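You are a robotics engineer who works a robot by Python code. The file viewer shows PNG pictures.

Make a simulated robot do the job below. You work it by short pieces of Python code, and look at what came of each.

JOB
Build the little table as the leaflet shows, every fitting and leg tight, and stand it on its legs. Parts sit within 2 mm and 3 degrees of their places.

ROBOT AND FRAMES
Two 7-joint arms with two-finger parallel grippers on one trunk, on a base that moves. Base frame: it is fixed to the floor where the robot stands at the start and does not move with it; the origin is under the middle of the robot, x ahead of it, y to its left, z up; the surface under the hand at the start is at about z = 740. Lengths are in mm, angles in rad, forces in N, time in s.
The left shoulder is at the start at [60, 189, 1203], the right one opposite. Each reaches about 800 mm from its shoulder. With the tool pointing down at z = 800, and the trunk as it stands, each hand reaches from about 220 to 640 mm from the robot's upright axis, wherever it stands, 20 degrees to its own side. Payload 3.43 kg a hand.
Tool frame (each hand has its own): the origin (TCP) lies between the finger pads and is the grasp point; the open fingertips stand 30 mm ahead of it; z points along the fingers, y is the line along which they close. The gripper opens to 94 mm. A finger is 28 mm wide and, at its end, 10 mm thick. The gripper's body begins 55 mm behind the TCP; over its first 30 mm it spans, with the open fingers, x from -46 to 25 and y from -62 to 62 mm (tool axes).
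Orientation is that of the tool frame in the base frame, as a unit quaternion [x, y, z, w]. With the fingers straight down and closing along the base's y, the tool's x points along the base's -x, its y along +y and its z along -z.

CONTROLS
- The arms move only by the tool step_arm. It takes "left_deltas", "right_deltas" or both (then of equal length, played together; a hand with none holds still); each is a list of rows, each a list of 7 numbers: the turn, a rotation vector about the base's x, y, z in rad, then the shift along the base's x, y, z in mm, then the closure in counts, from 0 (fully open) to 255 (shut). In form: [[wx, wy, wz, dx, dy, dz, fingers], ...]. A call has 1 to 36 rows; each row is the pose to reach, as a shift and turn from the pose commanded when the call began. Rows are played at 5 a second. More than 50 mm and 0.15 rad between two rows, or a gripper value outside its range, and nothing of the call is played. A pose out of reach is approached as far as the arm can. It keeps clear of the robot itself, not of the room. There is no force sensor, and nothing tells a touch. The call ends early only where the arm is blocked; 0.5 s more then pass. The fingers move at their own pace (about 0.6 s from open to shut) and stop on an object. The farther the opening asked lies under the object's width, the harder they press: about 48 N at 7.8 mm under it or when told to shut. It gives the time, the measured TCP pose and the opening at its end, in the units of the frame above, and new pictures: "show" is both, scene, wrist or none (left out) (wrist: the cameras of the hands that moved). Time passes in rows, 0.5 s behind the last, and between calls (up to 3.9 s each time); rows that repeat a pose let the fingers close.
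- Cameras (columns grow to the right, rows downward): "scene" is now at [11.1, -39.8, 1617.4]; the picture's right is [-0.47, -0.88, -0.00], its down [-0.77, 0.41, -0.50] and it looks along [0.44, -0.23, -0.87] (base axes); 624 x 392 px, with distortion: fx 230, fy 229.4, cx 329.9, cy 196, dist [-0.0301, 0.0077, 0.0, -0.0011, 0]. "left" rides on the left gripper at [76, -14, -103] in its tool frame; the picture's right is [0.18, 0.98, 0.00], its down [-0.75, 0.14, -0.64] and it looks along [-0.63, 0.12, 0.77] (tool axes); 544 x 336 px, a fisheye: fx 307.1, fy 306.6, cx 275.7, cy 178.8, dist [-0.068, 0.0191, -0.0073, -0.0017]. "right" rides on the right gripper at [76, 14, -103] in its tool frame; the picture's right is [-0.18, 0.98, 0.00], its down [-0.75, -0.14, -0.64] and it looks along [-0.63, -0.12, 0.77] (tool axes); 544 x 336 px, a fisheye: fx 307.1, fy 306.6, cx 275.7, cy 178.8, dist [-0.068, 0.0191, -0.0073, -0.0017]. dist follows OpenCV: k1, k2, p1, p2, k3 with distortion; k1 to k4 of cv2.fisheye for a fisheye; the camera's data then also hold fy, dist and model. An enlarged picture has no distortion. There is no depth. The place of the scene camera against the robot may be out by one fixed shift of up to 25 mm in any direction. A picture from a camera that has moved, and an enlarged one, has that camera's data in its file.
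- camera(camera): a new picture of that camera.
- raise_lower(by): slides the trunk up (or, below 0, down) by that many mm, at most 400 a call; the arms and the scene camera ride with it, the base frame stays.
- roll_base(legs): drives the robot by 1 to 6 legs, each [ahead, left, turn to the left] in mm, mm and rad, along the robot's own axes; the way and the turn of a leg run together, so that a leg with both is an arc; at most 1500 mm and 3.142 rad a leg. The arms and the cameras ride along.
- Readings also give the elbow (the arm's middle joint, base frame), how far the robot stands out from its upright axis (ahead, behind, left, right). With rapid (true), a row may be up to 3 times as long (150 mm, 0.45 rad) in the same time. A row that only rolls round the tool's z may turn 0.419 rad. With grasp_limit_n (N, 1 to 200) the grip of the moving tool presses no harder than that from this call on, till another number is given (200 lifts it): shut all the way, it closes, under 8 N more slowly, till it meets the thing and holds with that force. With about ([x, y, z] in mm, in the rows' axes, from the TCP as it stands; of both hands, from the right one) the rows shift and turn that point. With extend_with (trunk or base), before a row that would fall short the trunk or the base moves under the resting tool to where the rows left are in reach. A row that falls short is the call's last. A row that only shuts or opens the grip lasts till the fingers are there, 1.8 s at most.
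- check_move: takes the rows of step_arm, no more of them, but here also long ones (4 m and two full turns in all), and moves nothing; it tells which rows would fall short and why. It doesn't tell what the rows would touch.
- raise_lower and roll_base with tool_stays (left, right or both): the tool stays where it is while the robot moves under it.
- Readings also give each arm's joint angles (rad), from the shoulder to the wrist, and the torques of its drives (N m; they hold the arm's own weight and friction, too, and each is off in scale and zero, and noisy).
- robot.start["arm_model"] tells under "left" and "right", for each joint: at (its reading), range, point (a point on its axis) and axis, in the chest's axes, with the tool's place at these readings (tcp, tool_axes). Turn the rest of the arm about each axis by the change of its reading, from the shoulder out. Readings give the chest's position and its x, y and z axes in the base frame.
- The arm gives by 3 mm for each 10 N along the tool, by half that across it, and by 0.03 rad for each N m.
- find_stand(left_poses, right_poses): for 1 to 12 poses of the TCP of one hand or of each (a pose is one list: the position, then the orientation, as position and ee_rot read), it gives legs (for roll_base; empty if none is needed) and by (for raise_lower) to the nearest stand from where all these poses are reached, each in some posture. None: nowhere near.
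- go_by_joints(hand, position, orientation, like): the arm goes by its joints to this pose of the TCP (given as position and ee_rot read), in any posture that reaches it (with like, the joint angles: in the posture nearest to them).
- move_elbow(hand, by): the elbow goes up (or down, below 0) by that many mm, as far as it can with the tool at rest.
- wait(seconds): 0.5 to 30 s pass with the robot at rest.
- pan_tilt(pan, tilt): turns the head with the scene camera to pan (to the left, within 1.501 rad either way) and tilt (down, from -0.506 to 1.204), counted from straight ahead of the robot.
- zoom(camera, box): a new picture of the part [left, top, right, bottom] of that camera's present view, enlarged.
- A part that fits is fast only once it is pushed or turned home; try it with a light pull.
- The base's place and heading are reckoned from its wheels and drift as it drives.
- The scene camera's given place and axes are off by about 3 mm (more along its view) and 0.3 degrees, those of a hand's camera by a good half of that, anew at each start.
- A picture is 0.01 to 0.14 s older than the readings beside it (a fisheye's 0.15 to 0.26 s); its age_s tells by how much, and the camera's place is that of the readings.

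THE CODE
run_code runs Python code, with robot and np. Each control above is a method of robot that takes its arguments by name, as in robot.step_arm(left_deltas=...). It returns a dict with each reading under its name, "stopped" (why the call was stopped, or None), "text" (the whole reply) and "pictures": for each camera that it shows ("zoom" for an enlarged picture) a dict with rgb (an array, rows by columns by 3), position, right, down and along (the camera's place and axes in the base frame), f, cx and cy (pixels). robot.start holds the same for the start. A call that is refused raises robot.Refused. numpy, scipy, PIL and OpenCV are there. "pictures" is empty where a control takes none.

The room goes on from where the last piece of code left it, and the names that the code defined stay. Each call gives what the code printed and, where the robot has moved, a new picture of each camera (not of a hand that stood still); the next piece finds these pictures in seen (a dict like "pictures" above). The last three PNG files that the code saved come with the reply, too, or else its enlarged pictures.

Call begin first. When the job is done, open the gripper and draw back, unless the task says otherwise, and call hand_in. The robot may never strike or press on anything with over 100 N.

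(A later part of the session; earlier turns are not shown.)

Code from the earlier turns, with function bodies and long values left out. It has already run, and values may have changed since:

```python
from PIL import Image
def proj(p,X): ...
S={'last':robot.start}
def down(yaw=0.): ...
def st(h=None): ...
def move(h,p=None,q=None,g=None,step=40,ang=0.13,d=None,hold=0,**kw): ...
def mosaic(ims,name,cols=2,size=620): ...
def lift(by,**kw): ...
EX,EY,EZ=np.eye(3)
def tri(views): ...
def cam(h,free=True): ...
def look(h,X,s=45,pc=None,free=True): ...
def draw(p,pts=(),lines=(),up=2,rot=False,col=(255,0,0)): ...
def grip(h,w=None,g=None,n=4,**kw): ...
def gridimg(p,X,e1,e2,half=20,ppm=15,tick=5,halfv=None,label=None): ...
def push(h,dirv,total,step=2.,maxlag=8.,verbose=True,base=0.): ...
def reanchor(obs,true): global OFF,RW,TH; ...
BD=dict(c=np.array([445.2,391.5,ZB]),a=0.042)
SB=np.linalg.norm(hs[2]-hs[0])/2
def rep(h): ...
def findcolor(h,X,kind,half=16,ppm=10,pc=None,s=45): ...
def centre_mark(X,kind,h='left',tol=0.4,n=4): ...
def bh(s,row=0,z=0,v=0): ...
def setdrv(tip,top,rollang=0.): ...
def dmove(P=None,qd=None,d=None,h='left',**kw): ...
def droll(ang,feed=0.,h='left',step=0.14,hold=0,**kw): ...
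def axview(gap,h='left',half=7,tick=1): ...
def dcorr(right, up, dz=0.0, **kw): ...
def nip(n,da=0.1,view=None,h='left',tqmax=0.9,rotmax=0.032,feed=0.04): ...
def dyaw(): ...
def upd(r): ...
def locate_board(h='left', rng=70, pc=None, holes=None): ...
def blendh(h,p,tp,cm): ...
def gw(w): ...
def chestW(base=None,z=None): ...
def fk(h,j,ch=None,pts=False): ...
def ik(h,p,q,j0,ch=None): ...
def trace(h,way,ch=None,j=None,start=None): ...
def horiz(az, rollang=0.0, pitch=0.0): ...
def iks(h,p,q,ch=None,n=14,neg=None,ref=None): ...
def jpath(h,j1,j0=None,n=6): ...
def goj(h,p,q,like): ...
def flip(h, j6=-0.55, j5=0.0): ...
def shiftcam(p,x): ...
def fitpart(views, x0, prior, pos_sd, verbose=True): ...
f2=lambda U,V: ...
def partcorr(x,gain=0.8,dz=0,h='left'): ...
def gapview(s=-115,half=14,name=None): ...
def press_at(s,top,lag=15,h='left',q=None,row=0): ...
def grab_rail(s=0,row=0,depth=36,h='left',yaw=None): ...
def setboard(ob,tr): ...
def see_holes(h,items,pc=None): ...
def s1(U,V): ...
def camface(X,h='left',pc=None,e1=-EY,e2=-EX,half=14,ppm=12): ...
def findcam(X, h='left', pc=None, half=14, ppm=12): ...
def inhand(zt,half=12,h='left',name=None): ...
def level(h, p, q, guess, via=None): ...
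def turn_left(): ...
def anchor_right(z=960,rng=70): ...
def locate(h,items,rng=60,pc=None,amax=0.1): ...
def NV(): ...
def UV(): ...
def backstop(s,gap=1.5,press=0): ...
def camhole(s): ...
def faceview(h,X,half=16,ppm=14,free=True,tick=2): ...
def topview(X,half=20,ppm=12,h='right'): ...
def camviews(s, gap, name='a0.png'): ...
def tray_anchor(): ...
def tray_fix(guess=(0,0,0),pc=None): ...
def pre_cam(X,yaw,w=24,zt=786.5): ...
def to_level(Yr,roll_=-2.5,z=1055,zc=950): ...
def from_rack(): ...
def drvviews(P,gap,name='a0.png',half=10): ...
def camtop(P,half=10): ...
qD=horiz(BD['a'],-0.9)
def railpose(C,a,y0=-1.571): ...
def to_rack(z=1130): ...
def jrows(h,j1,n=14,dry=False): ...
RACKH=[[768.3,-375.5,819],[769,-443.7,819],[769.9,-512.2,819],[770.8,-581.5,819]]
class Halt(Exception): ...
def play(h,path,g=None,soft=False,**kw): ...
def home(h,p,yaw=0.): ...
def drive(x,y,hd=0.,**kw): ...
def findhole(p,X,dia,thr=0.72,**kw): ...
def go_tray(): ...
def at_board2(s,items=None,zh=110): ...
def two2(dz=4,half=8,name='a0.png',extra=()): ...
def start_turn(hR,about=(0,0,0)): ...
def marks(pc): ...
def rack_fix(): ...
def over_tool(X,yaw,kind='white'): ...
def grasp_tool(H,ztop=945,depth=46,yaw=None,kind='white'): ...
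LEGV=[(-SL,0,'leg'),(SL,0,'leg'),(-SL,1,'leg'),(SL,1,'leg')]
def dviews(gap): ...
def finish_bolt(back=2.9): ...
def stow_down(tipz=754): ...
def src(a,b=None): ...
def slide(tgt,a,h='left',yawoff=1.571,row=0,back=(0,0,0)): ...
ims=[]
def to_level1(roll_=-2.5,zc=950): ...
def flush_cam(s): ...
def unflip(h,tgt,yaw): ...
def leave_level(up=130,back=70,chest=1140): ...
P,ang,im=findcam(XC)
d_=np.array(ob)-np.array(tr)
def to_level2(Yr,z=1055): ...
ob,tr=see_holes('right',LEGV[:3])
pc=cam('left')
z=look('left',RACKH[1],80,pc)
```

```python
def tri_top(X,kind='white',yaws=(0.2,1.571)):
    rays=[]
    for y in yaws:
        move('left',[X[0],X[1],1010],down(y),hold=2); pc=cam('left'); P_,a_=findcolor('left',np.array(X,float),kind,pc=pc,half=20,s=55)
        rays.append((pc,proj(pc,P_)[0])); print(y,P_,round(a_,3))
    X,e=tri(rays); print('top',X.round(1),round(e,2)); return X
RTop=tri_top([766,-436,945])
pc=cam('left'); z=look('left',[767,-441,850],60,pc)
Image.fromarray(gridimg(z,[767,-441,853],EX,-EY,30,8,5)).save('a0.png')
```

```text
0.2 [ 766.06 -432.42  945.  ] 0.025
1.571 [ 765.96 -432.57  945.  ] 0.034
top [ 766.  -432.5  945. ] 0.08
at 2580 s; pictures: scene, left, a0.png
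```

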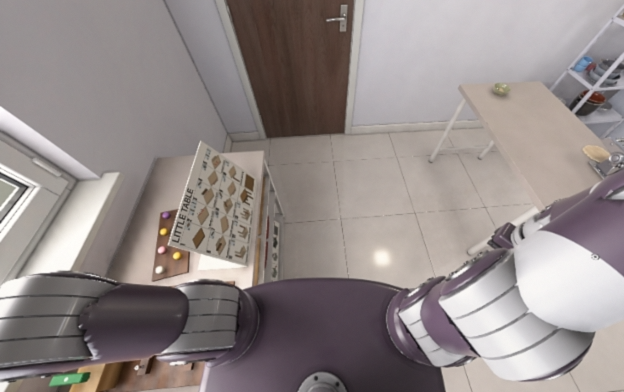

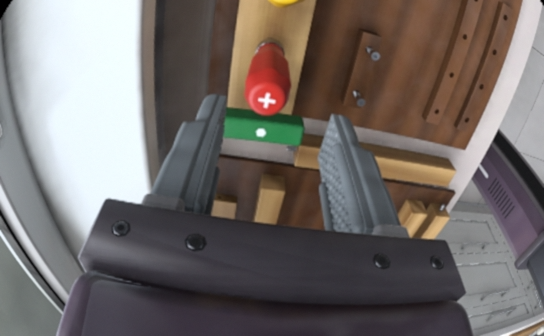

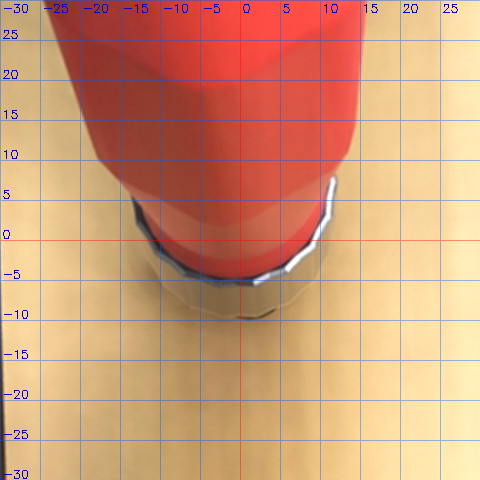

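```python
move('left',[766,-432.5,1000],down(1.571+0.03),hold=2); centre_mark(np.array([766,-432.5,945.]),'white')
w=grasp_tool([766.1,-435,819],yaw=1.571+0.03,depth=49)
move('left',d=[0,0,60]); move('left',d=[-60,0,20]); rep('left')
setdrv([0,0,142],[0,0,-49]); Image.fromarray(axview(0,half=10,tick=2)).save('a1.png')
if not 26<w<28: raise Halt('grip')
from_rack(); lift(1140-S['last']['chest position'][2])
pc=to_level1(); ob,tr=locate('right',LEGV[:3],rng=70,amax=0.12,pc=pc); d_=np.array(ob)-np.array(tr); print(np.round(d_,1))
```

```text
centre err [ 4.67 -0.65] ang 0.028
centre err [ 3.2  -0.01] ang 0.027
centre err [-0.18  0.75] ang 0.03
centre err [-2.34  0.73] ang 0.028
top [ 763.75 -431.7   945.  ] axis [ 0.02 -0.03 -1.  ]
p [ 765.8 -431.9  897. ] err [-4.   0.4  1. ] rot(tool) [-4.  0. -1.] j7 1.494 tq7 0.03 w 50.4
p [ 765.8 -432.1  897.2] err [-4.   0.2  1.2] rot(tool) [-4.  0. -1.] j7 1.494 tq7 -0.01 w 28.3
p [ 763.8 -429.   981. ] err [-4.4  1.   0. ] rot(tool) [-7.  1. -1.] j7 1.497 tq7 -0.07 w 28.3
p [ 704.9 -430.4 1062.3] err [-3.3 -0.3  1.3] rot(tool) [-7.  1. -1.] j7 1.491 tq7 -0.01 w 28.3
Traceback (most recent call last):
  File "code274", line 5, in <module>
    if not 26<w<28: raise Halt('grip')
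                    ^^^^^^^^^^^^^^^^^^
Halt: grip
at 2592 s; pictures: scene, left, a1.png
```

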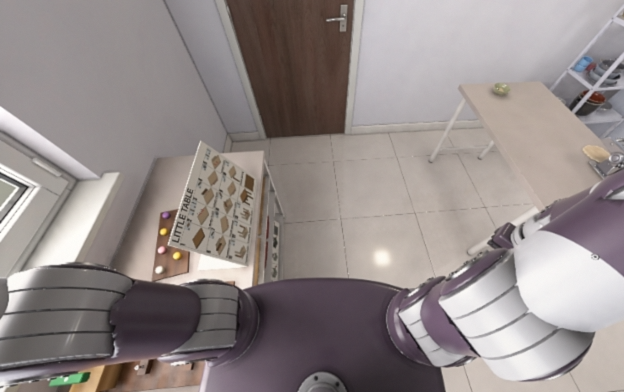

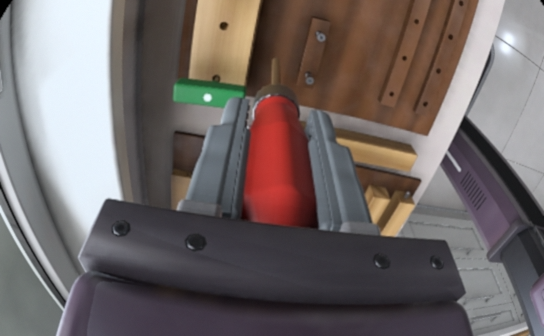

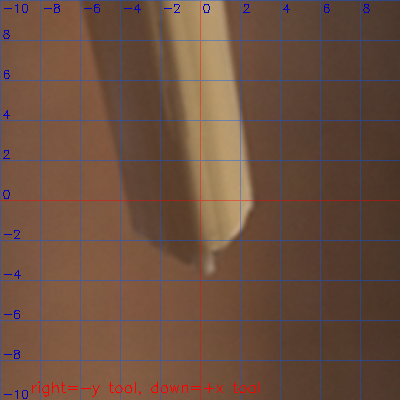

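```python
setdrv([3.2,-0.4,142],[1.5,0,-49])
from_rack(); lift(1140-S['last']['chest position'][2])
pc=to_level1(); ob,tr=locate('right',LEGV[:3],rng=70,amax=0.12,pc=pc); d_=np.array(ob)-np.array(tr); print(np.round(d_,1)); rep('left')
```

```text
flip to [ 21. 223. 960.] [-0.38  0.29  0.85  2.04  0.   -1.11 -1.52] 0.0
every row is in reach
[-0.653, 0.702, 0.993, 1.466, -0.548, -1.587, -2.51]
coarse 105 -0.072 [ 30. -37.   0.] 3 fine
[[ 25.1 -34.6   0. ]
 [ 41.2 -32.    0. ]
 [ 27.2 -44.9   0. ]]
p [259.2 216.3 939.6] err [ 0.  -0.1 -0.1] rot(tool) [0. 0. 0.] j7 -2.512 tq7 -0.02 w 28.3
at 2628 s; pictures: scene, right, left, a0.png, n.png
```

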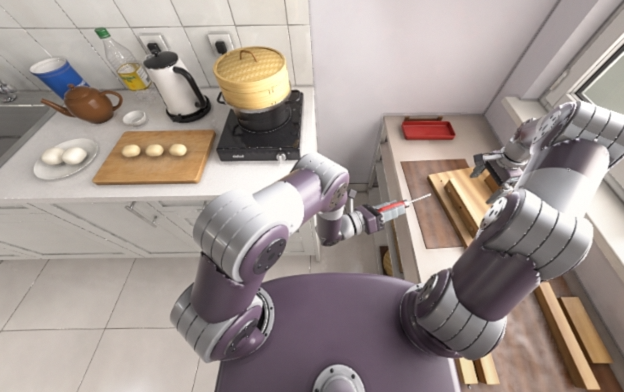

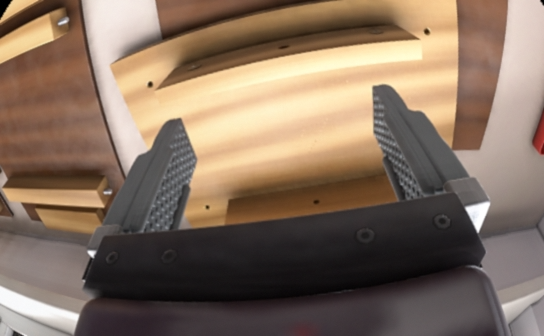

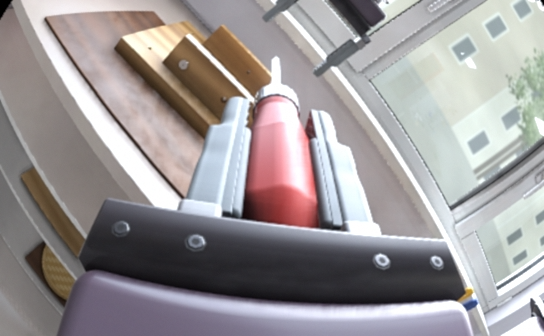

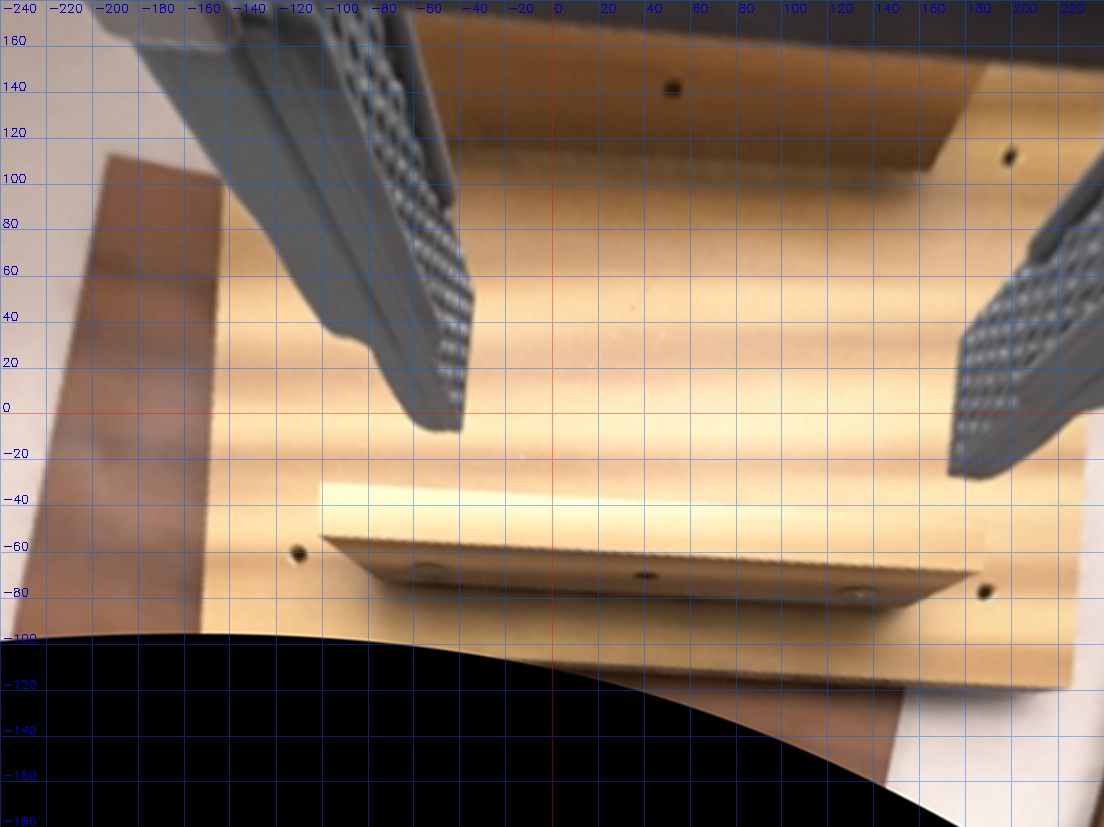

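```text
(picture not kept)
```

```python
reanchor(ob,tr)
to_level2(-40)
backstop(SB,gap=1.0)
P=camhole(SB); qD=horiz(BD['a'],-2.3)
dmove(P-NV()*70+[0,0,40],qD); dmove(P-NV()*22,qD,step=15); dmove(P-NV()*7,step=8,hold=2)
def lv(gap,half=10): return [axview(gap,half=half,tick=2),topview(P-NV()*3,half=half,ppm=int(200/half))[0]]
ims=lv(7); droll(-1.571,hold=2); ims+=lv(7)
mosaic(ims,'a0.png',2,440); st('left')
```

```text
reanchor: angle 0.0541 shift [-31.2  37.2] res 0.25 base [  49.37 -124.39    1.56]
[[-0.2 -0.   0. ]]
Traceback (most recent call last):
  File "code276", line 2, in <module>
    to_level2(-40)
    ~~~~~~~~~^^^^^
  File "code268", line 7, in to_level2
    if len(ob)<2: raise Halt('holes')
                  ^^^^^^^^^^^^^^^^^^^
Halt: holes
at 2635 s; pictures: scene, right, left, 4035_zoom.png, 4036_zoom.png, 4037_zoom.png
```

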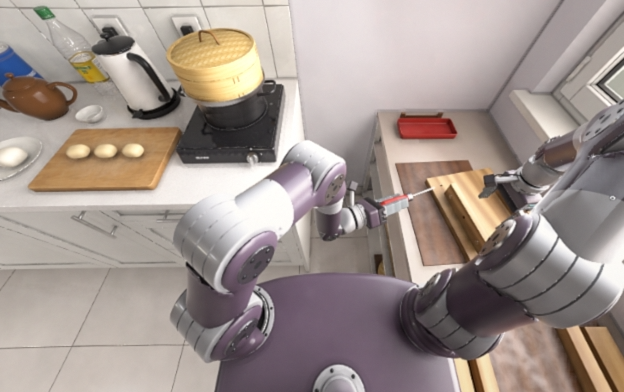

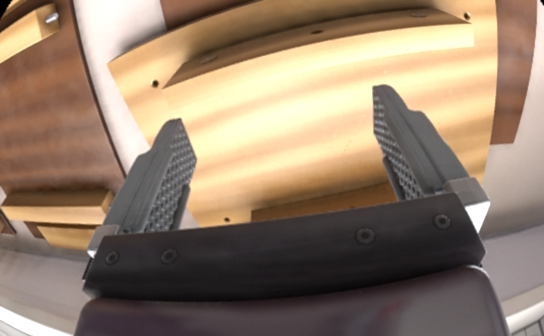

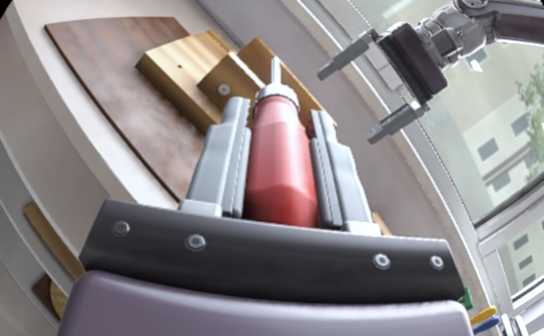

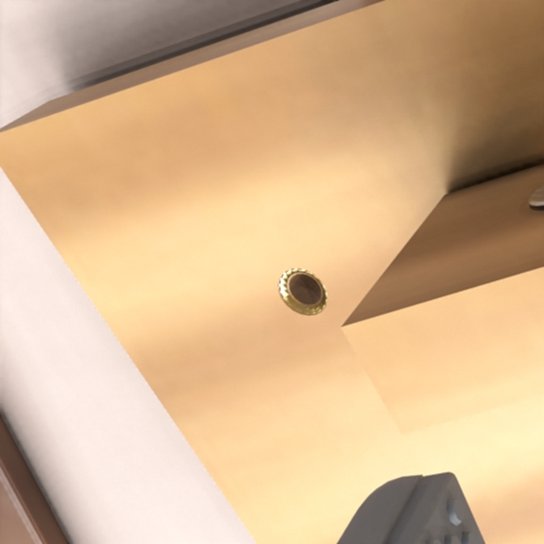

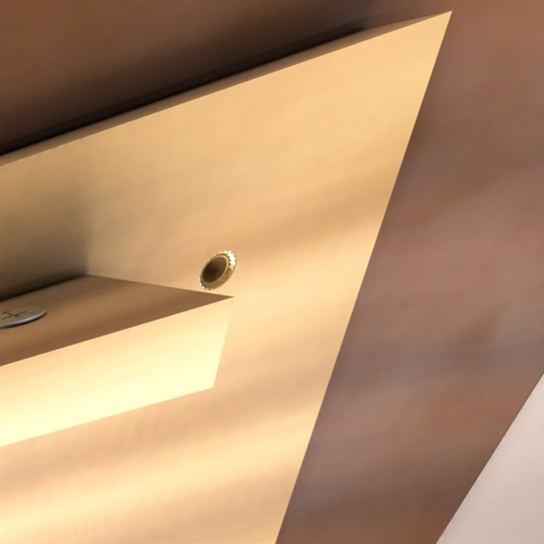

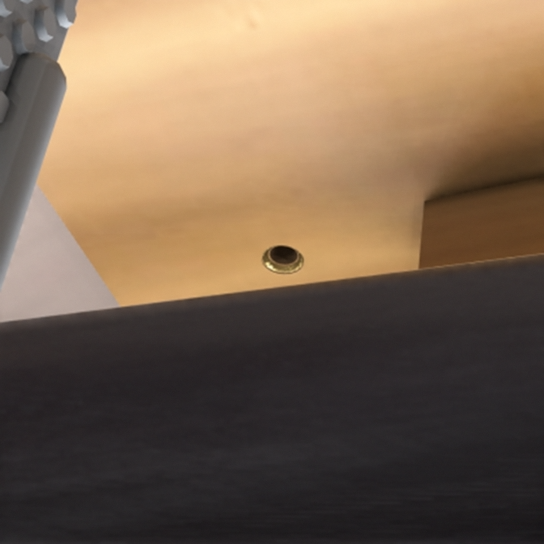

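```python
backstop(SB,gap=1.0)
P=camhole(SB); qD=horiz(BD['a'],-2.3)
dmove(P-NV()*70+[0,0,40],qD); dmove(P-NV()*22,qD,step=15); dmove(P-NV()*8,step=8,hold=2)
def lv(gap,half=10): return [axview(gap,half=half,tick=2),topview(P-NV()*3,half=half,ppm=int(200/half))[0]]
ims=lv(7); droll(-1.571,hold=2); ims+=lv(7)
mosaic(ims,'a0.png',2,440); st('left')
```

```text
left p [374.9 367.9 797.7] x [-0.12, 0.655, -0.746] z [0.983, 0.186, 0.005] grip 28.2 j [-0.668, 1.182, 0.592, 1.122, -0.717, -1.391, -0.567]
at 2646 s; pictures: scene, right, left, a0.png
```

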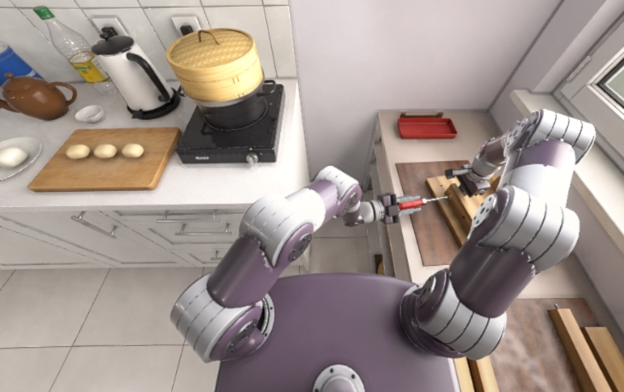

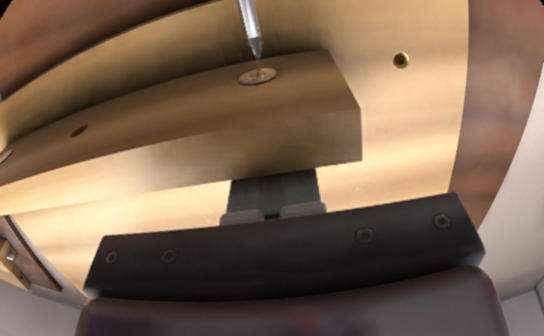

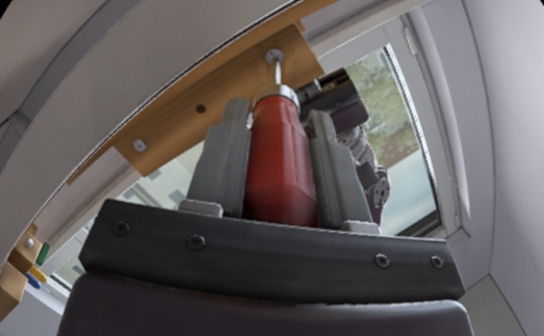

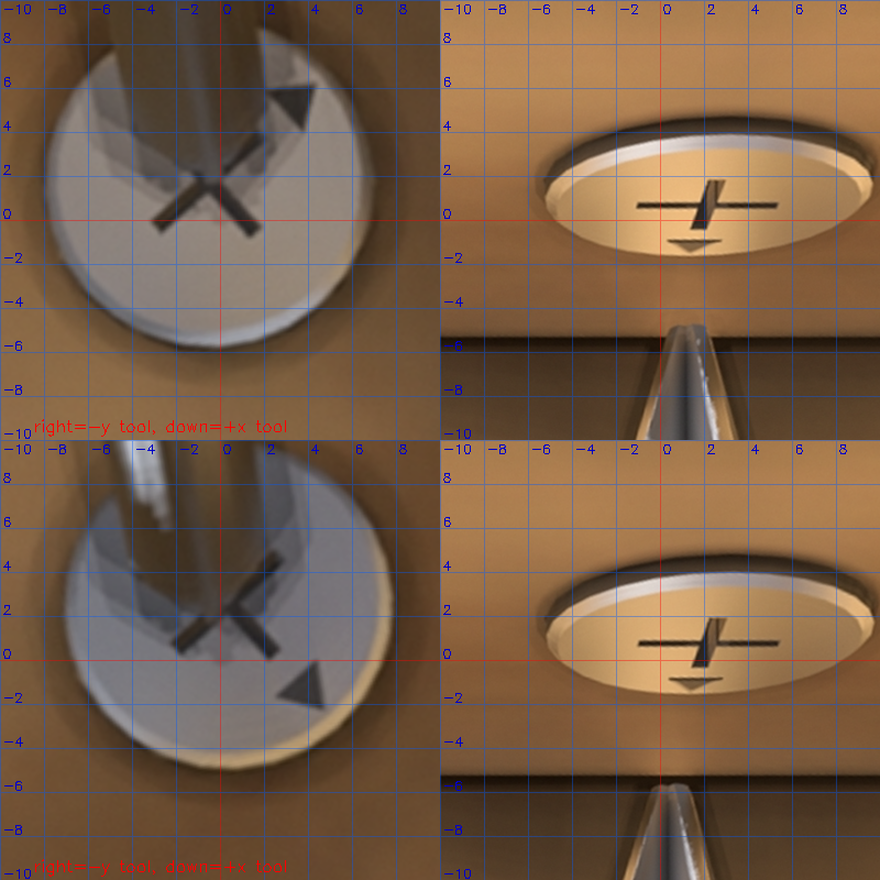

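```python
setdrv([3.0,-0.2,143],[1.5,0,-48])
dcorr(0.5,1.8,dz=1.5); droll(-0.76); dmove(d=NV()*2.5,hold=2)
mosaic(lv(1.8,8),'a0.png',2,440); rep('left')
```

```text
p [378.1 369.2 799.6] err [-0.8 -0.1  1.4] rot(tool) [2. 5. 0.] j7 0.185 tq7 -0.04 w 28.2
at 2649 s; pictures: scene, left, a0.png
```

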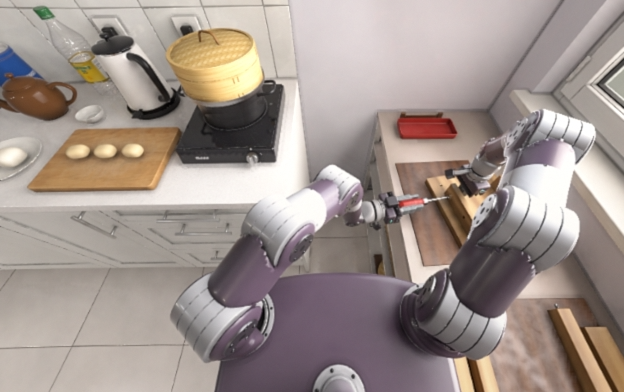

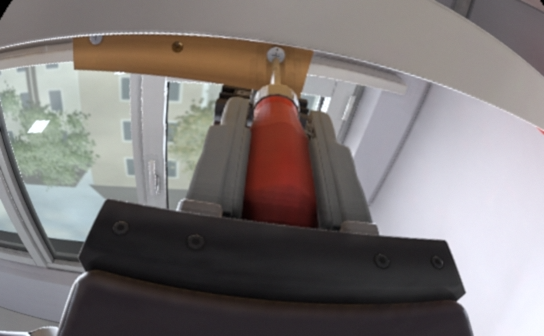

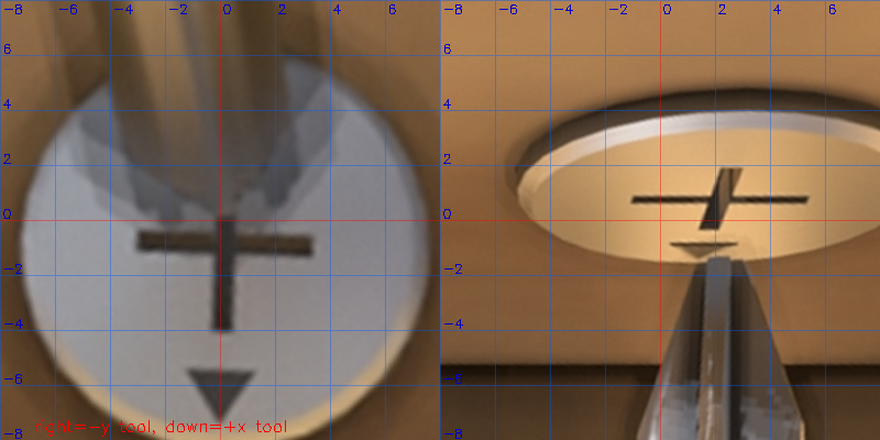

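```python
dcorr(0.1,-0.65,dz=0.5)
ims=lv(1.4,8)
l=push('left',NV(),12,step=2,maxlag=3.6)
ims+=lv(-3,8)
mosaic(ims,'a0.png',4,300); rep('left')
```

```text
cmd [381.4 369.6 797.5] lag -0.4 err [ 0.5 -0.5  1. ] rot [2. 3. 2.] tq [-1.18, -12.91, -9.68, -3.0] 28.2
cmd [383.3 370.  797.5] lag 0.7 err [-1.   1.2 -0.4] rot [1. 4. 2.] tq [-0.67, -13.25, -9.63, -2.72] 28.2
cmd [385.3 370.4 797.5] lag 2.4 err [-2.6  0.7 -0.4] rot [ 2.  3. -1.] tq [-1.59, -13.33, -10.75, -3.48] 28.2
cmd [387.3 370.7 797.5] lag 4.6 err [-4.5 -0.9  0.3] rot [-1.  5. -2.] tq [-2.7, -13.85, -11.04, -4.34] 28.2
p [382.8 369.8 797.8] err [-4.5 -0.9  0.3] rot(tool) [2. 5. 0.] j7 0.195 tq7 -0.01 w 28.2
at 2652 s; pictures: scene, left, a0.png
```

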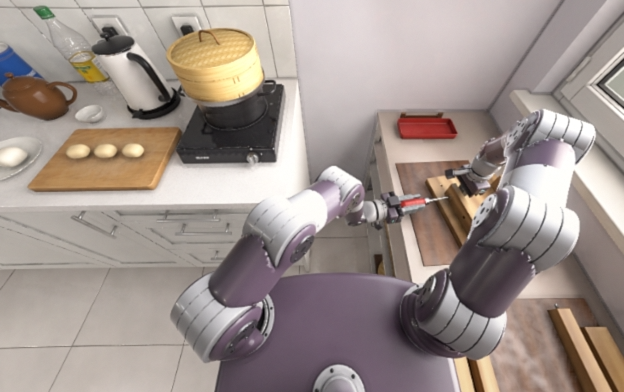

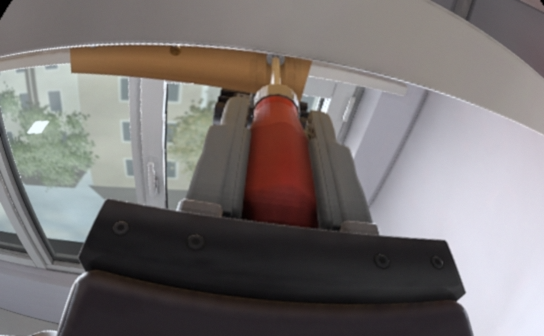

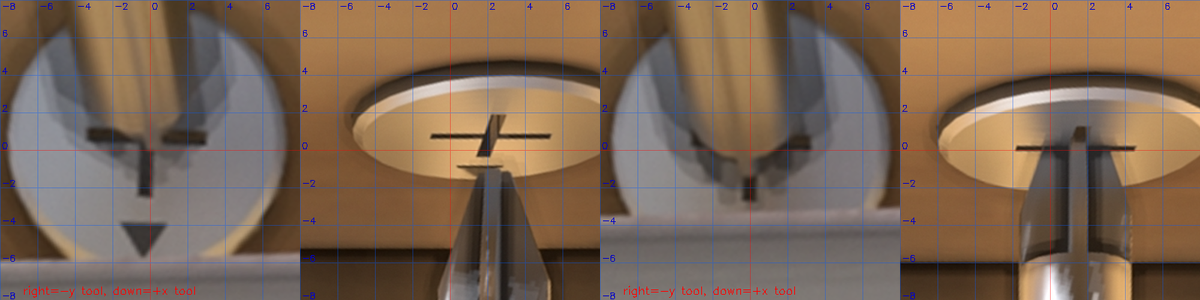

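```python
def turn_cam(P):
    ims=nip(5,da=0.47,view=lambda:camtop(P+[0,0,0]),tqmax=0.6,rotmax=0.025,feed=0.0)[-1:]
    droll(-1.3)
    move('right',d=-NV()*4,step=2)
    l=push('left',NV(),14,step=2,maxlag=10.0,verbose=False); print(np.round(l,1))
    ims+=nip(9,da=0.12,view=lambda:camtop(P),tqmax=0.5,rotmax=0.016,feed=0.0)[-2:]
    print('fine')
    ims+=nip(10,da=0.045,view=lambda:camtop(P),tqmax=1.15,rotmax=0.031,feed=0.0)[-5:]
    mosaic(ims,'a0.png',4,300); rep('left'); rep('right')
turn_cam(P)
```

```text
0 tq -0.04 rot -2 lag 2.1 w 28.2 [-13.47, -10.58]
1 tq -0.02 rot 0 lag 1.9 w 28.2 [-13.93, -11.14]
2 tq -0.11 rot -4 lag 2.3 w 28.2 [-13.58, -10.24]
3 tq -0.09 rot -6 lag 2.7 w 28.2 [-13.32, -10.78]
4 tq -0.13 rot -4 lag 2.2 w 28.2 [-13.0, -10.86]
[ 5.6  6.2  8.2  9.8  9.5 11.6]
0 tq 0.01 rot -6 lag 11.3 w 28.2 [-16.73, -16.65]
1 tq -0.04 rot -11 lag 11.9 w 28.2 [-15.7, -15.9]
2 tq -0.06 rot -8 lag 11.8 w 28.2 [-16.41, -15.79]
3 tq -0.09 rot -3 lag 11.4 w 28.2 [-15.8, -16.3]
4 tq -0.09 rot -12 lag 11.6 w 28.2 [-17.07, -15.91]
5 tq -0.18 rot -9 lag 11.6 w 28.2 [-15.88, -15.82]
6 tq -0.17 rot -15 lag 11.6 w 28.2 [-16.78, -16.37]
7 tq -0.51 rot -19 lag 11.4 w 28.2 [-16.51, -15.79]
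fine
0 tq -0.58 rot -23 lag 11.4 w 28.2 [-16.59, -16.41]
1 tq -0.73 rot -28 lag 11.4 w 28.2 [-17.06, -16.28]
2 tq -0.69 rot -28 lag 11.4 w 28.2 [-16.49, -16.42]
3 tq -0.85 rot -33 lag 11.2 w 28.1 [-17.24, -16.47]
p [388.2 370.3 792.5] err [-11.2  -1.   -2.1] rot(tool) [ -6.  13. -34.] j7 -1.927 tq7 -0.85 w 28.1
p [557.8 406.  800.9] err [ 7.3  2.4 -1.8] rot(tool) [-5. -5.  3.] j7 0.798 tq7 -0.15 w 0.1
at 2671 s; pictures: scene, right, left, a0.png
```

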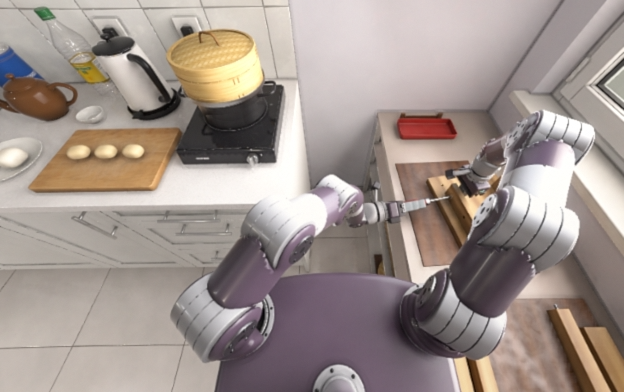

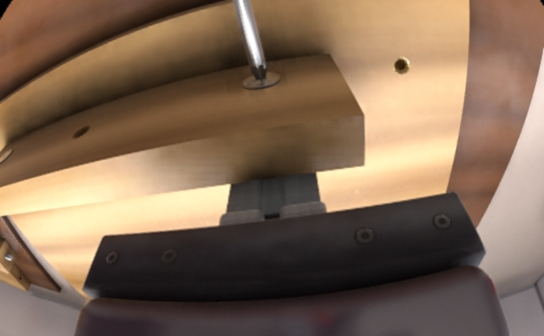

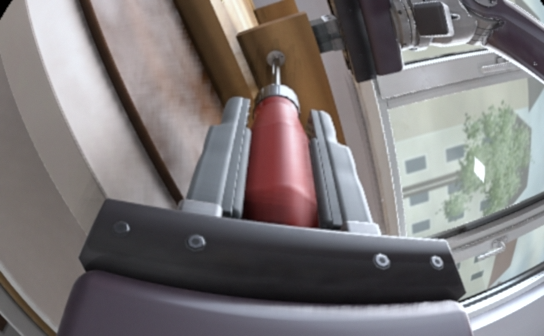

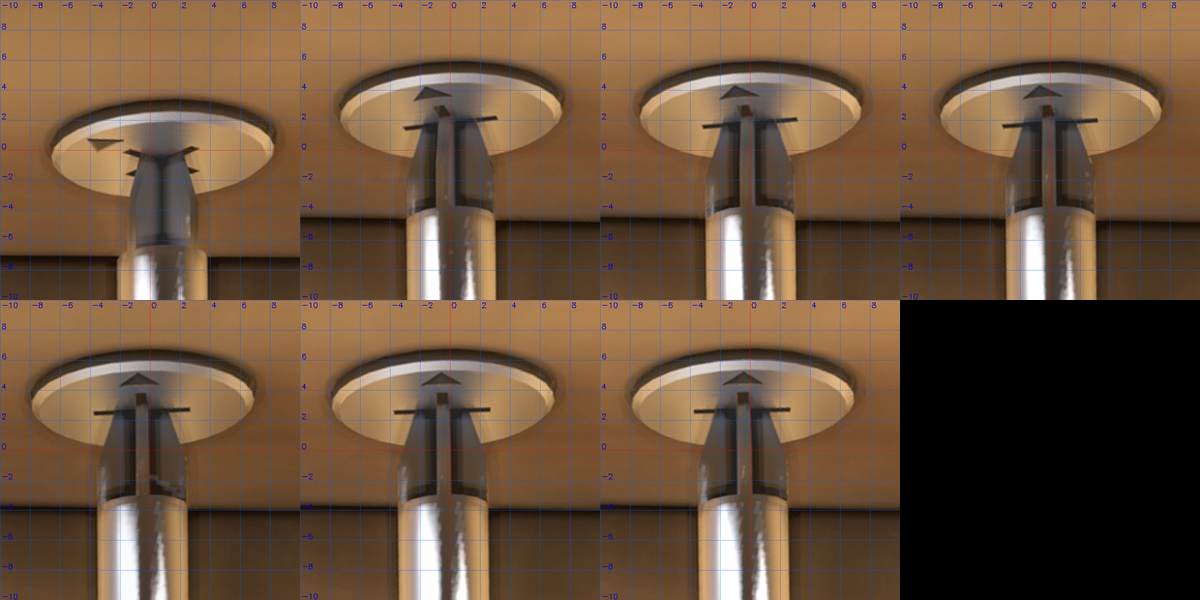

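```python
dmove(d=NV()*1.0)
ims=nip(3,da=0.04,view=lambda:camtop(P),tqmax=1.2,rotmax=0.039,feed=0.0)
def unload():
    droll(-0.06); move('right',d=NV()*4,step=2); dmove(d=-NV()*16,step=4); dmove(d=-NV()*25,step=12,hold=1)
unload()
ims.append(faceview('left',P,half=10,ppm=15)[0]); mosaic(ims,'a1.png',4,250)
move('right',d=NV()*6); move('right',d=[0,0,95])
BD['c']=BD['c']+NV()*1.0
backstop(-SB,gap=0.5)
P=camhole(-SB); qD=horiz(BD['a'],-2.0)
dmove(P-NV()*30,qD,hold=1); dmove(P-NV()*7,qD,step=12,hold=2)
ims=lv(6); droll(-1.571,hold=2); ims+=lv(6)
mosaic(ims,'a0.png',2,440); st('left')
```

```text
0 tq -0.71 rot -33 lag 11.9 w 27.4 [-16.92, -17.21]
1 tq -0.72 rot -26 lag 11.1 w 26.7 [-16.82, -17.21]
2 tq -0.80 rot -34 lag 11.1 w 26.7 [-16.82, -17.33]
left p [406.9 201.9 798.6] x [-0.074, 0.405, -0.911] z [0.983, 0.186, 0.003] grip 26.7 j [-1.093, 1.023, 0.852, 1.253, -0.279, -1.562, -0.422]
at 2687 s; pictures: scene, right, left, a1.png, a0.png
```

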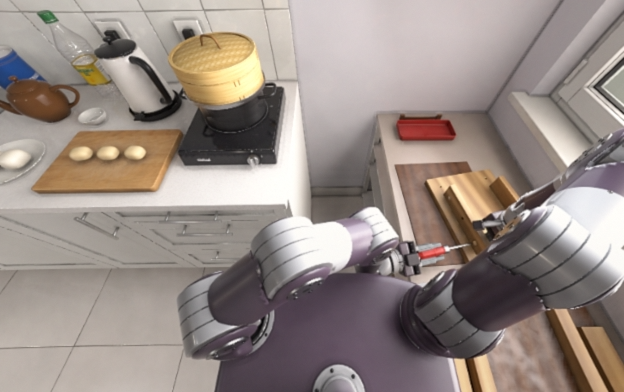

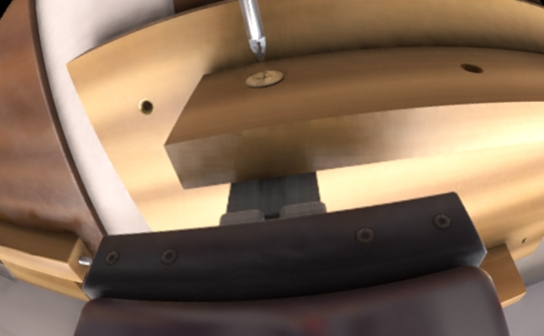

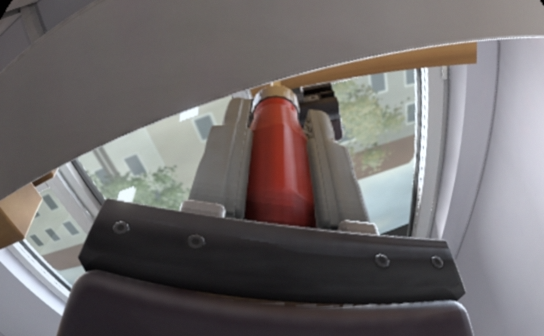

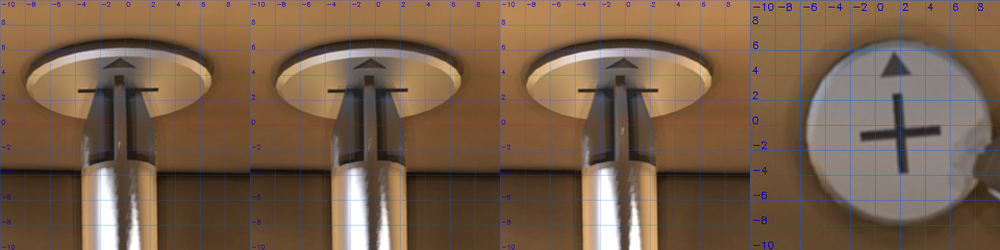

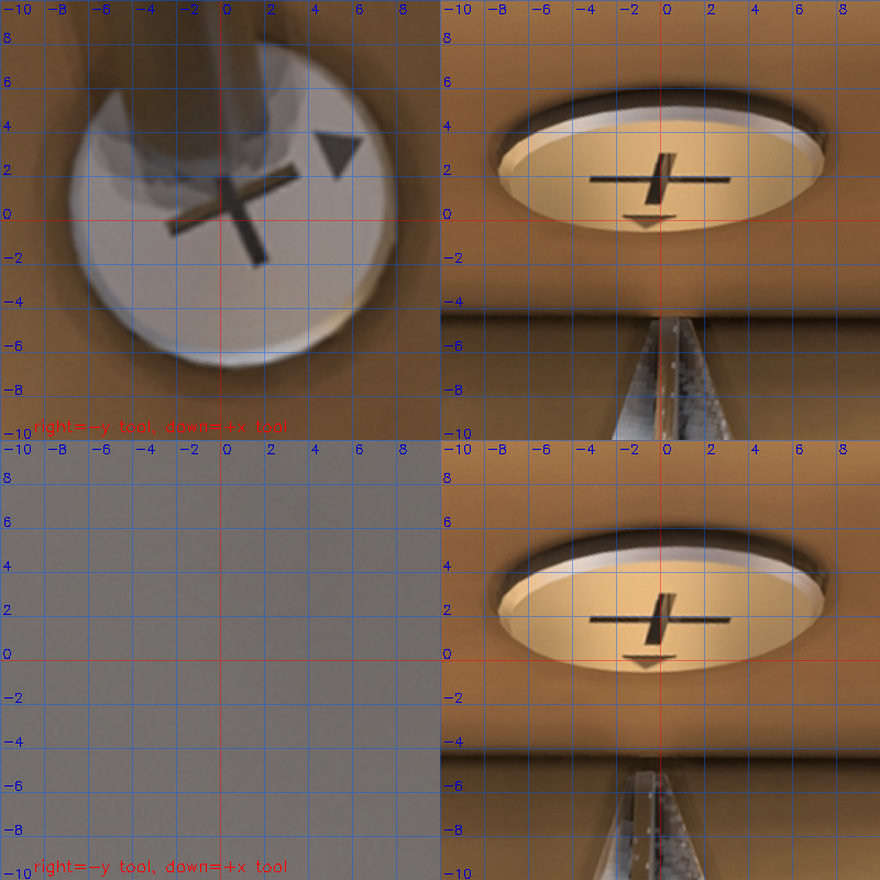

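```python
droll(1.571)
setdrv([2.0,0.3,143],[1.0,0,-48])
dcorr(0.9,-0.1,dz=4.5)
mosaic(lv(1.8,8),'a0.png',2,440); rep('left')
```

```text
p [413.3 202.6 793.7] err [0.9 0.8 0. ] rot(tool) [ 1. -2. -6.] j7 -1.981 tq7 -0.06 w 26.7
at 2691 s; pictures: scene, left, a0.png
```

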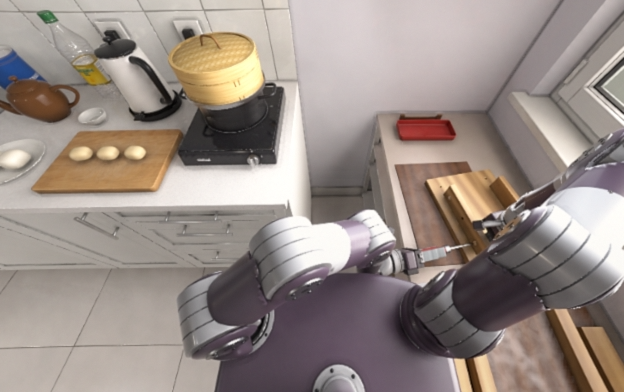

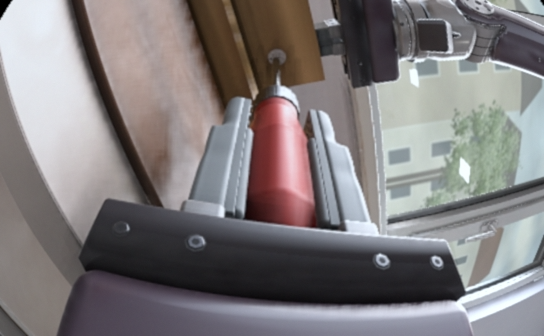

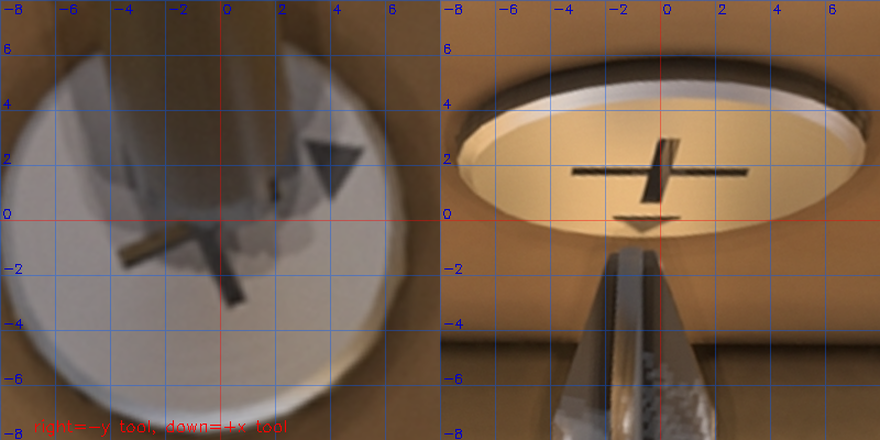

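```python
dmove(d=-UV()*0.85+EZ*0.45+NV()*1.5,hold=2)
ims=lv(1.3,8)
l=push('left',NV(),12,step=2,maxlag=3.2)
ims+=lv(-3,8)
mosaic(ims,'a0.png',4,300); rep('left')
```

```text
cmd [416.  201.6 794.1] lag 0.1 err [-0.3  1.1  1.7] rot [-6.  1. -2.] tq [-1.04, -11.19, -8.54, -2.38] 26.7
cmd [418.  202.  794.1] lag 0.5 err [-0.7  1.   0.2] rot [-5.  0. -3.] tq [-0.87, -11.01, -8.54, -2.57] 26.7
cmd [419.9 202.3 794.1] lag 2.4 err [-2.5  0.6  0.3] rot [-6.  1. -2.] tq [-0.79, -12.84, -10.5, -3.24] 26.7
cmd [421.9 202.7 794.1] lag 4.3 err [-4.4  0.1 -0.2] rot [-5. -2. -0.] tq [-1.84, -12.79, -11.44, -4.12] 26.7
p [417.5 202.9 793.9] err [-4.4  0.1 -0.2] rot(tool) [-1. -0. -6.] j7 -1.976 tq7 -0.04 w 26.7
at 2694 s; pictures: scene, left, a0.png
```

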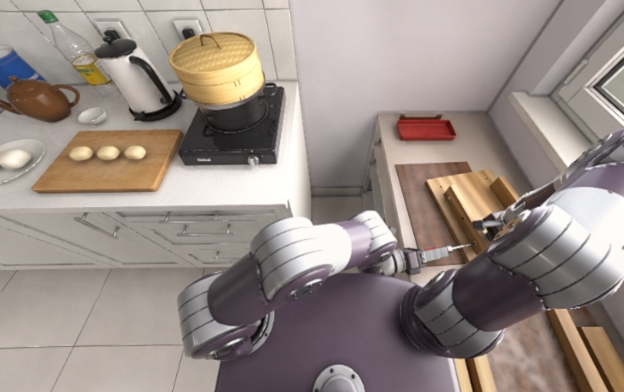

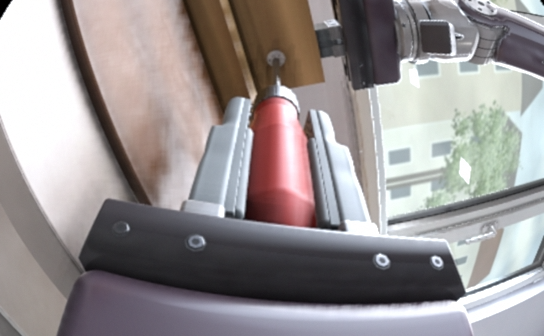

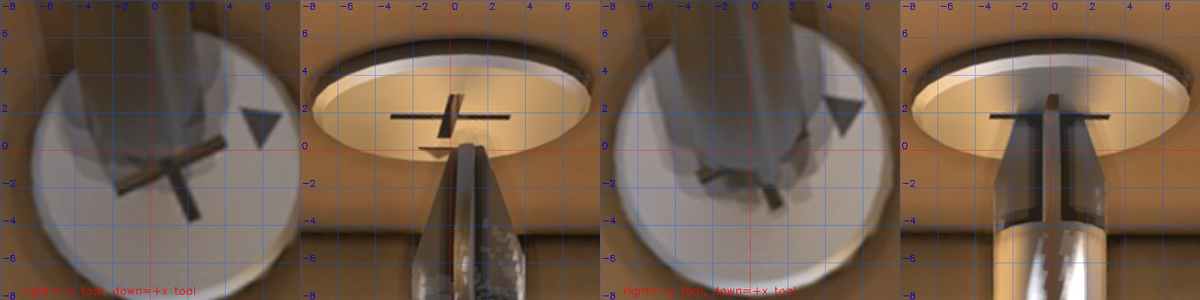

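```python
droll(-1.75)
turn_cam(P)
```

```text
0 tq -0.06 rot 1 lag 3.0 w 26.7 [-12.11, -10.9]
1 tq -0.03 rot -2 lag 2.9 w 26.7 [-13.42, -11.17]
2 tq -0.03 rot 0 lag 3.4 w 26.7 [-12.72, -10.96]
3 tq 0.00 rot 0 lag 4.6 w 26.7 [-13.62, -11.53]
4 tq -0.11 rot -6 lag 3.4 w 26.7 [-13.15, -11.84]
[ 5.6  8.1 10. ]
0 tq -0.03 rot -5 lag 10.0 w 26.7 [-14.64, -15.99]
1 tq -0.06 rot -8 lag 9.9 w 26.7 [-15.18, -14.94]
2 tq -0.05 rot -8 lag 9.9 w 26.7 [-15.59, -15.77]
3 tq -0.07 rot -2 lag 9.8 w 26.7 [-15.43, -16.08]
4 tq -0.06 rot -8 lag 9.8 w 26.7 [-16.04, -16.21]
5 tq -0.10 rot -4 lag 9.8 w 26.7 [-14.26, -14.79]
6 tq -0.07 rot -5 lag 9.7 w 26.7 [-15.53, -14.99]
7 tq -0.19 rot -12 lag 9.6 w 26.7 [-15.11, -16.13]
8 tq -0.82 rot -20 lag 9.6 w 26.7 [-15.74, -15.71]
fine
0 tq -0.93 rot -27 lag 9.6 w 26.7 [-15.01, -16.41]
1 tq -0.41 rot -28 lag 9.6 w 26.7 [-15.11, -15.33]
2 tq -0.62 rot -27 lag 8.5 w 26.7 [-15.88, -15.98]
3 tq -0.44 rot -23 lag 8.5 w 26.7 [-15.86, -15.84]
4 tq 0.08 rot -16 lag 9.0 w 26.7 [-15.06, -14.69]
5 tq -0.20 rot -10 lag 8.7 w 26.7 [-15.15, -16.53]
6 tq 0.02 rot -6 lag 8.7 w 26.8 [-15.78, -15.79]
7 tq -0.06 rot -8 lag 8.6 w 26.7 [-15.53, -15.77]
8 tq -0.08 rot -4 lag 8.6 w 26.7 [-15.45, -15.31]
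9 tq -0.02 rot -5 lag 8.6 w 26.7 [-15.11, -15.83]
p [419.1 203.9 792.5] err [-8.6 -0.7 -1. ] rot(tool) [ 4.  2. -6.] j7 -2.803 tq7 -0.02 w 26.7
p [590.3 238.1 800.9] err [ 7.2  2.5 -1.8] rot(tool) [-6. -1. -3.] j7 0.454 tq7 0.01 w 0.1
at 2719 s; pictures: scene, right, left, a0.png
```

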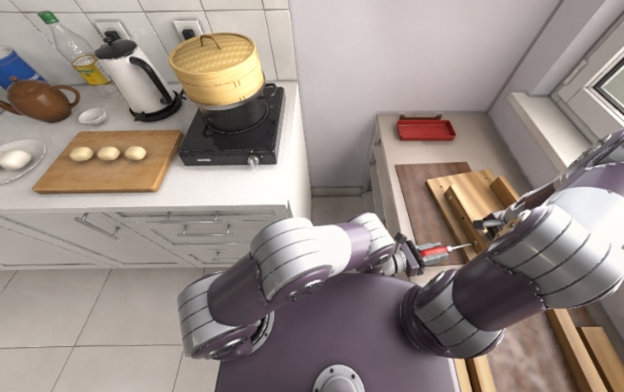

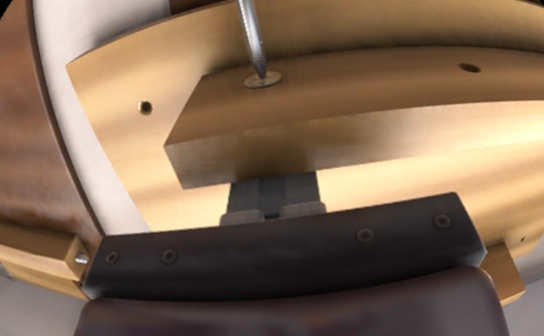

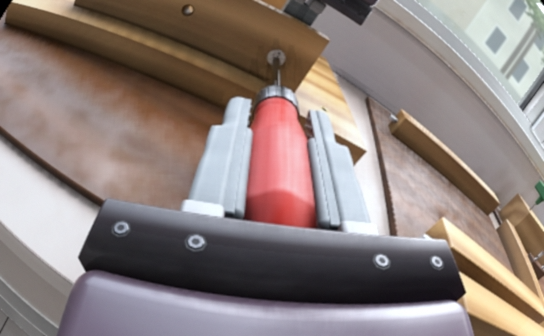

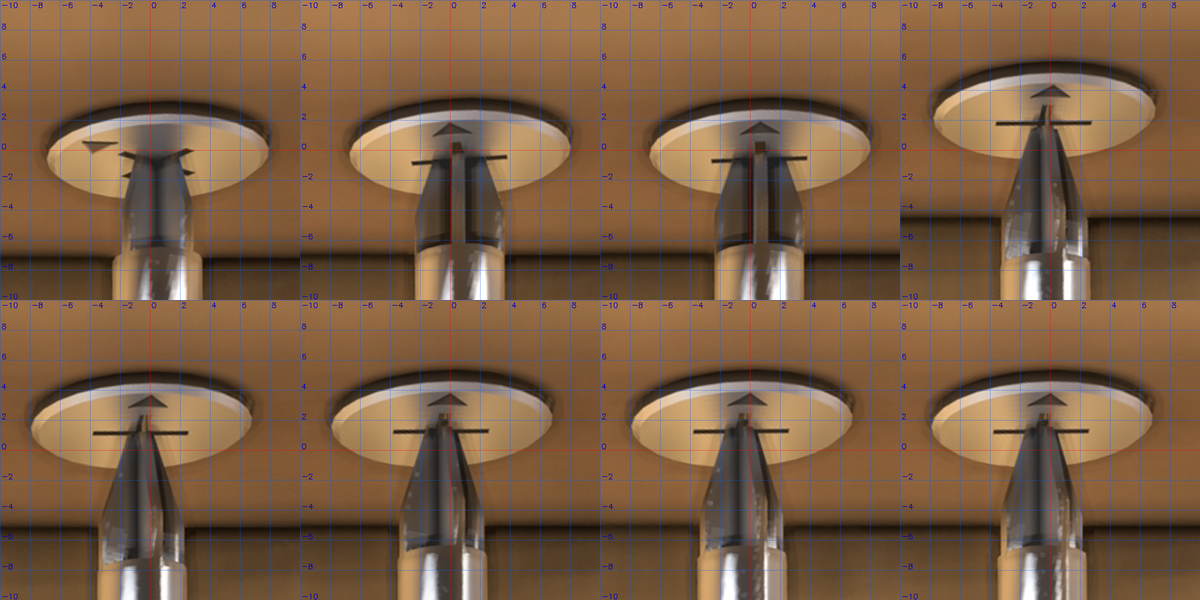

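```python
unload(); dmove(d=-NV()*25,step=15)
move('right',d=NV()*6); move('right',d=[0,0,110])
dmove(bh(0,v=-120,z=45),horiz(BD['a'],-2.9),hold=2)
pc=cam('left')
ims=[gridimg(look('left',camhole(s),50,pc),camhole(s)-[0,0,8],-UV(),-EZ,20,12,4) for s in (SB,-SB)]
mosaic(ims,'a0.png',2,480)
```

```text
at 2726 s; pictures: scene, right, left, a0.png
```

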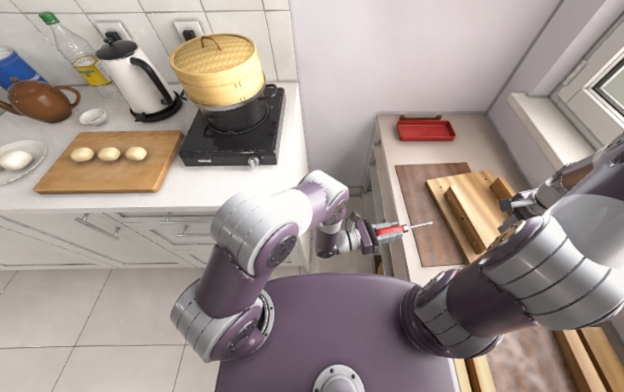

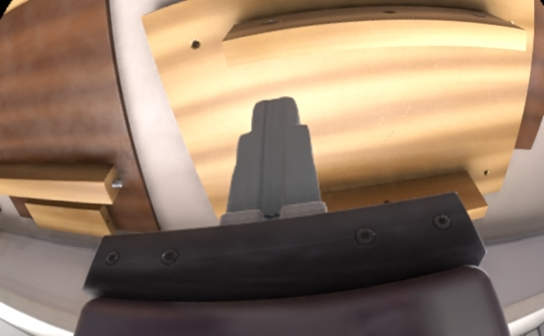

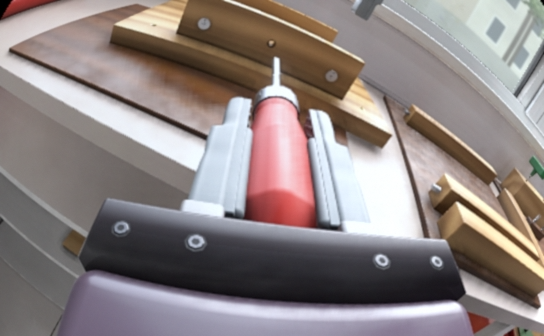

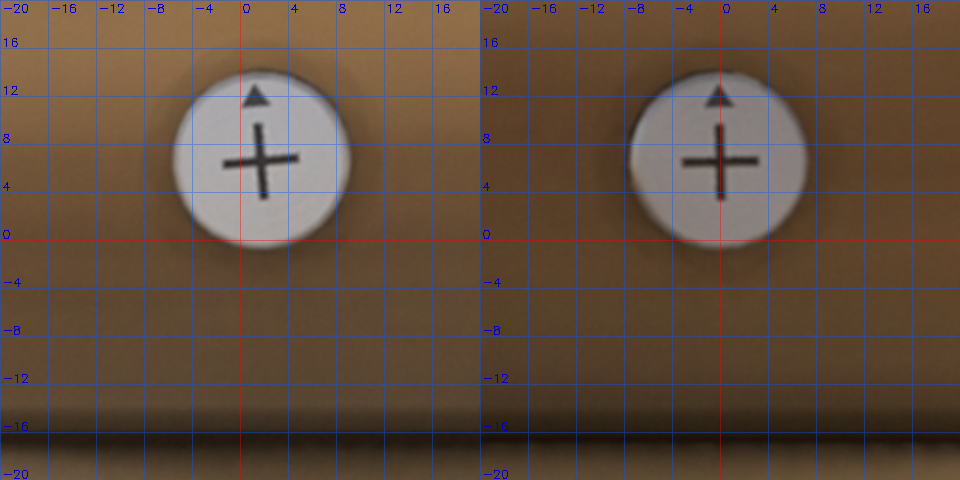

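```python
move('right',bh(0,v=35,z=150),down(BD['a']))
backstop(SB,gap=0.5)
P=camhole(SB); qD=horiz(BD['a'],-2.0-0.45)
dmove(P-NV()*40+[0,0,10],qD); dmove(P-NV()*7,qD,step=12,hold=2)
ims=lv(6); droll(-1.571,hold=2); ims+=lv(6)
mosaic(ims,'a0.png',2,440); st('left')
```

```text
left p [376.3 370.2 798.5] x [-0.142, 0.756, -0.639] z [0.983, 0.183, -0.002] grip 26.7 j [-0.668, 1.227, 0.585, 1.073, -0.723, -1.377, -0.71]
at 2736 s; pictures: scene, right, left, a0.png
```

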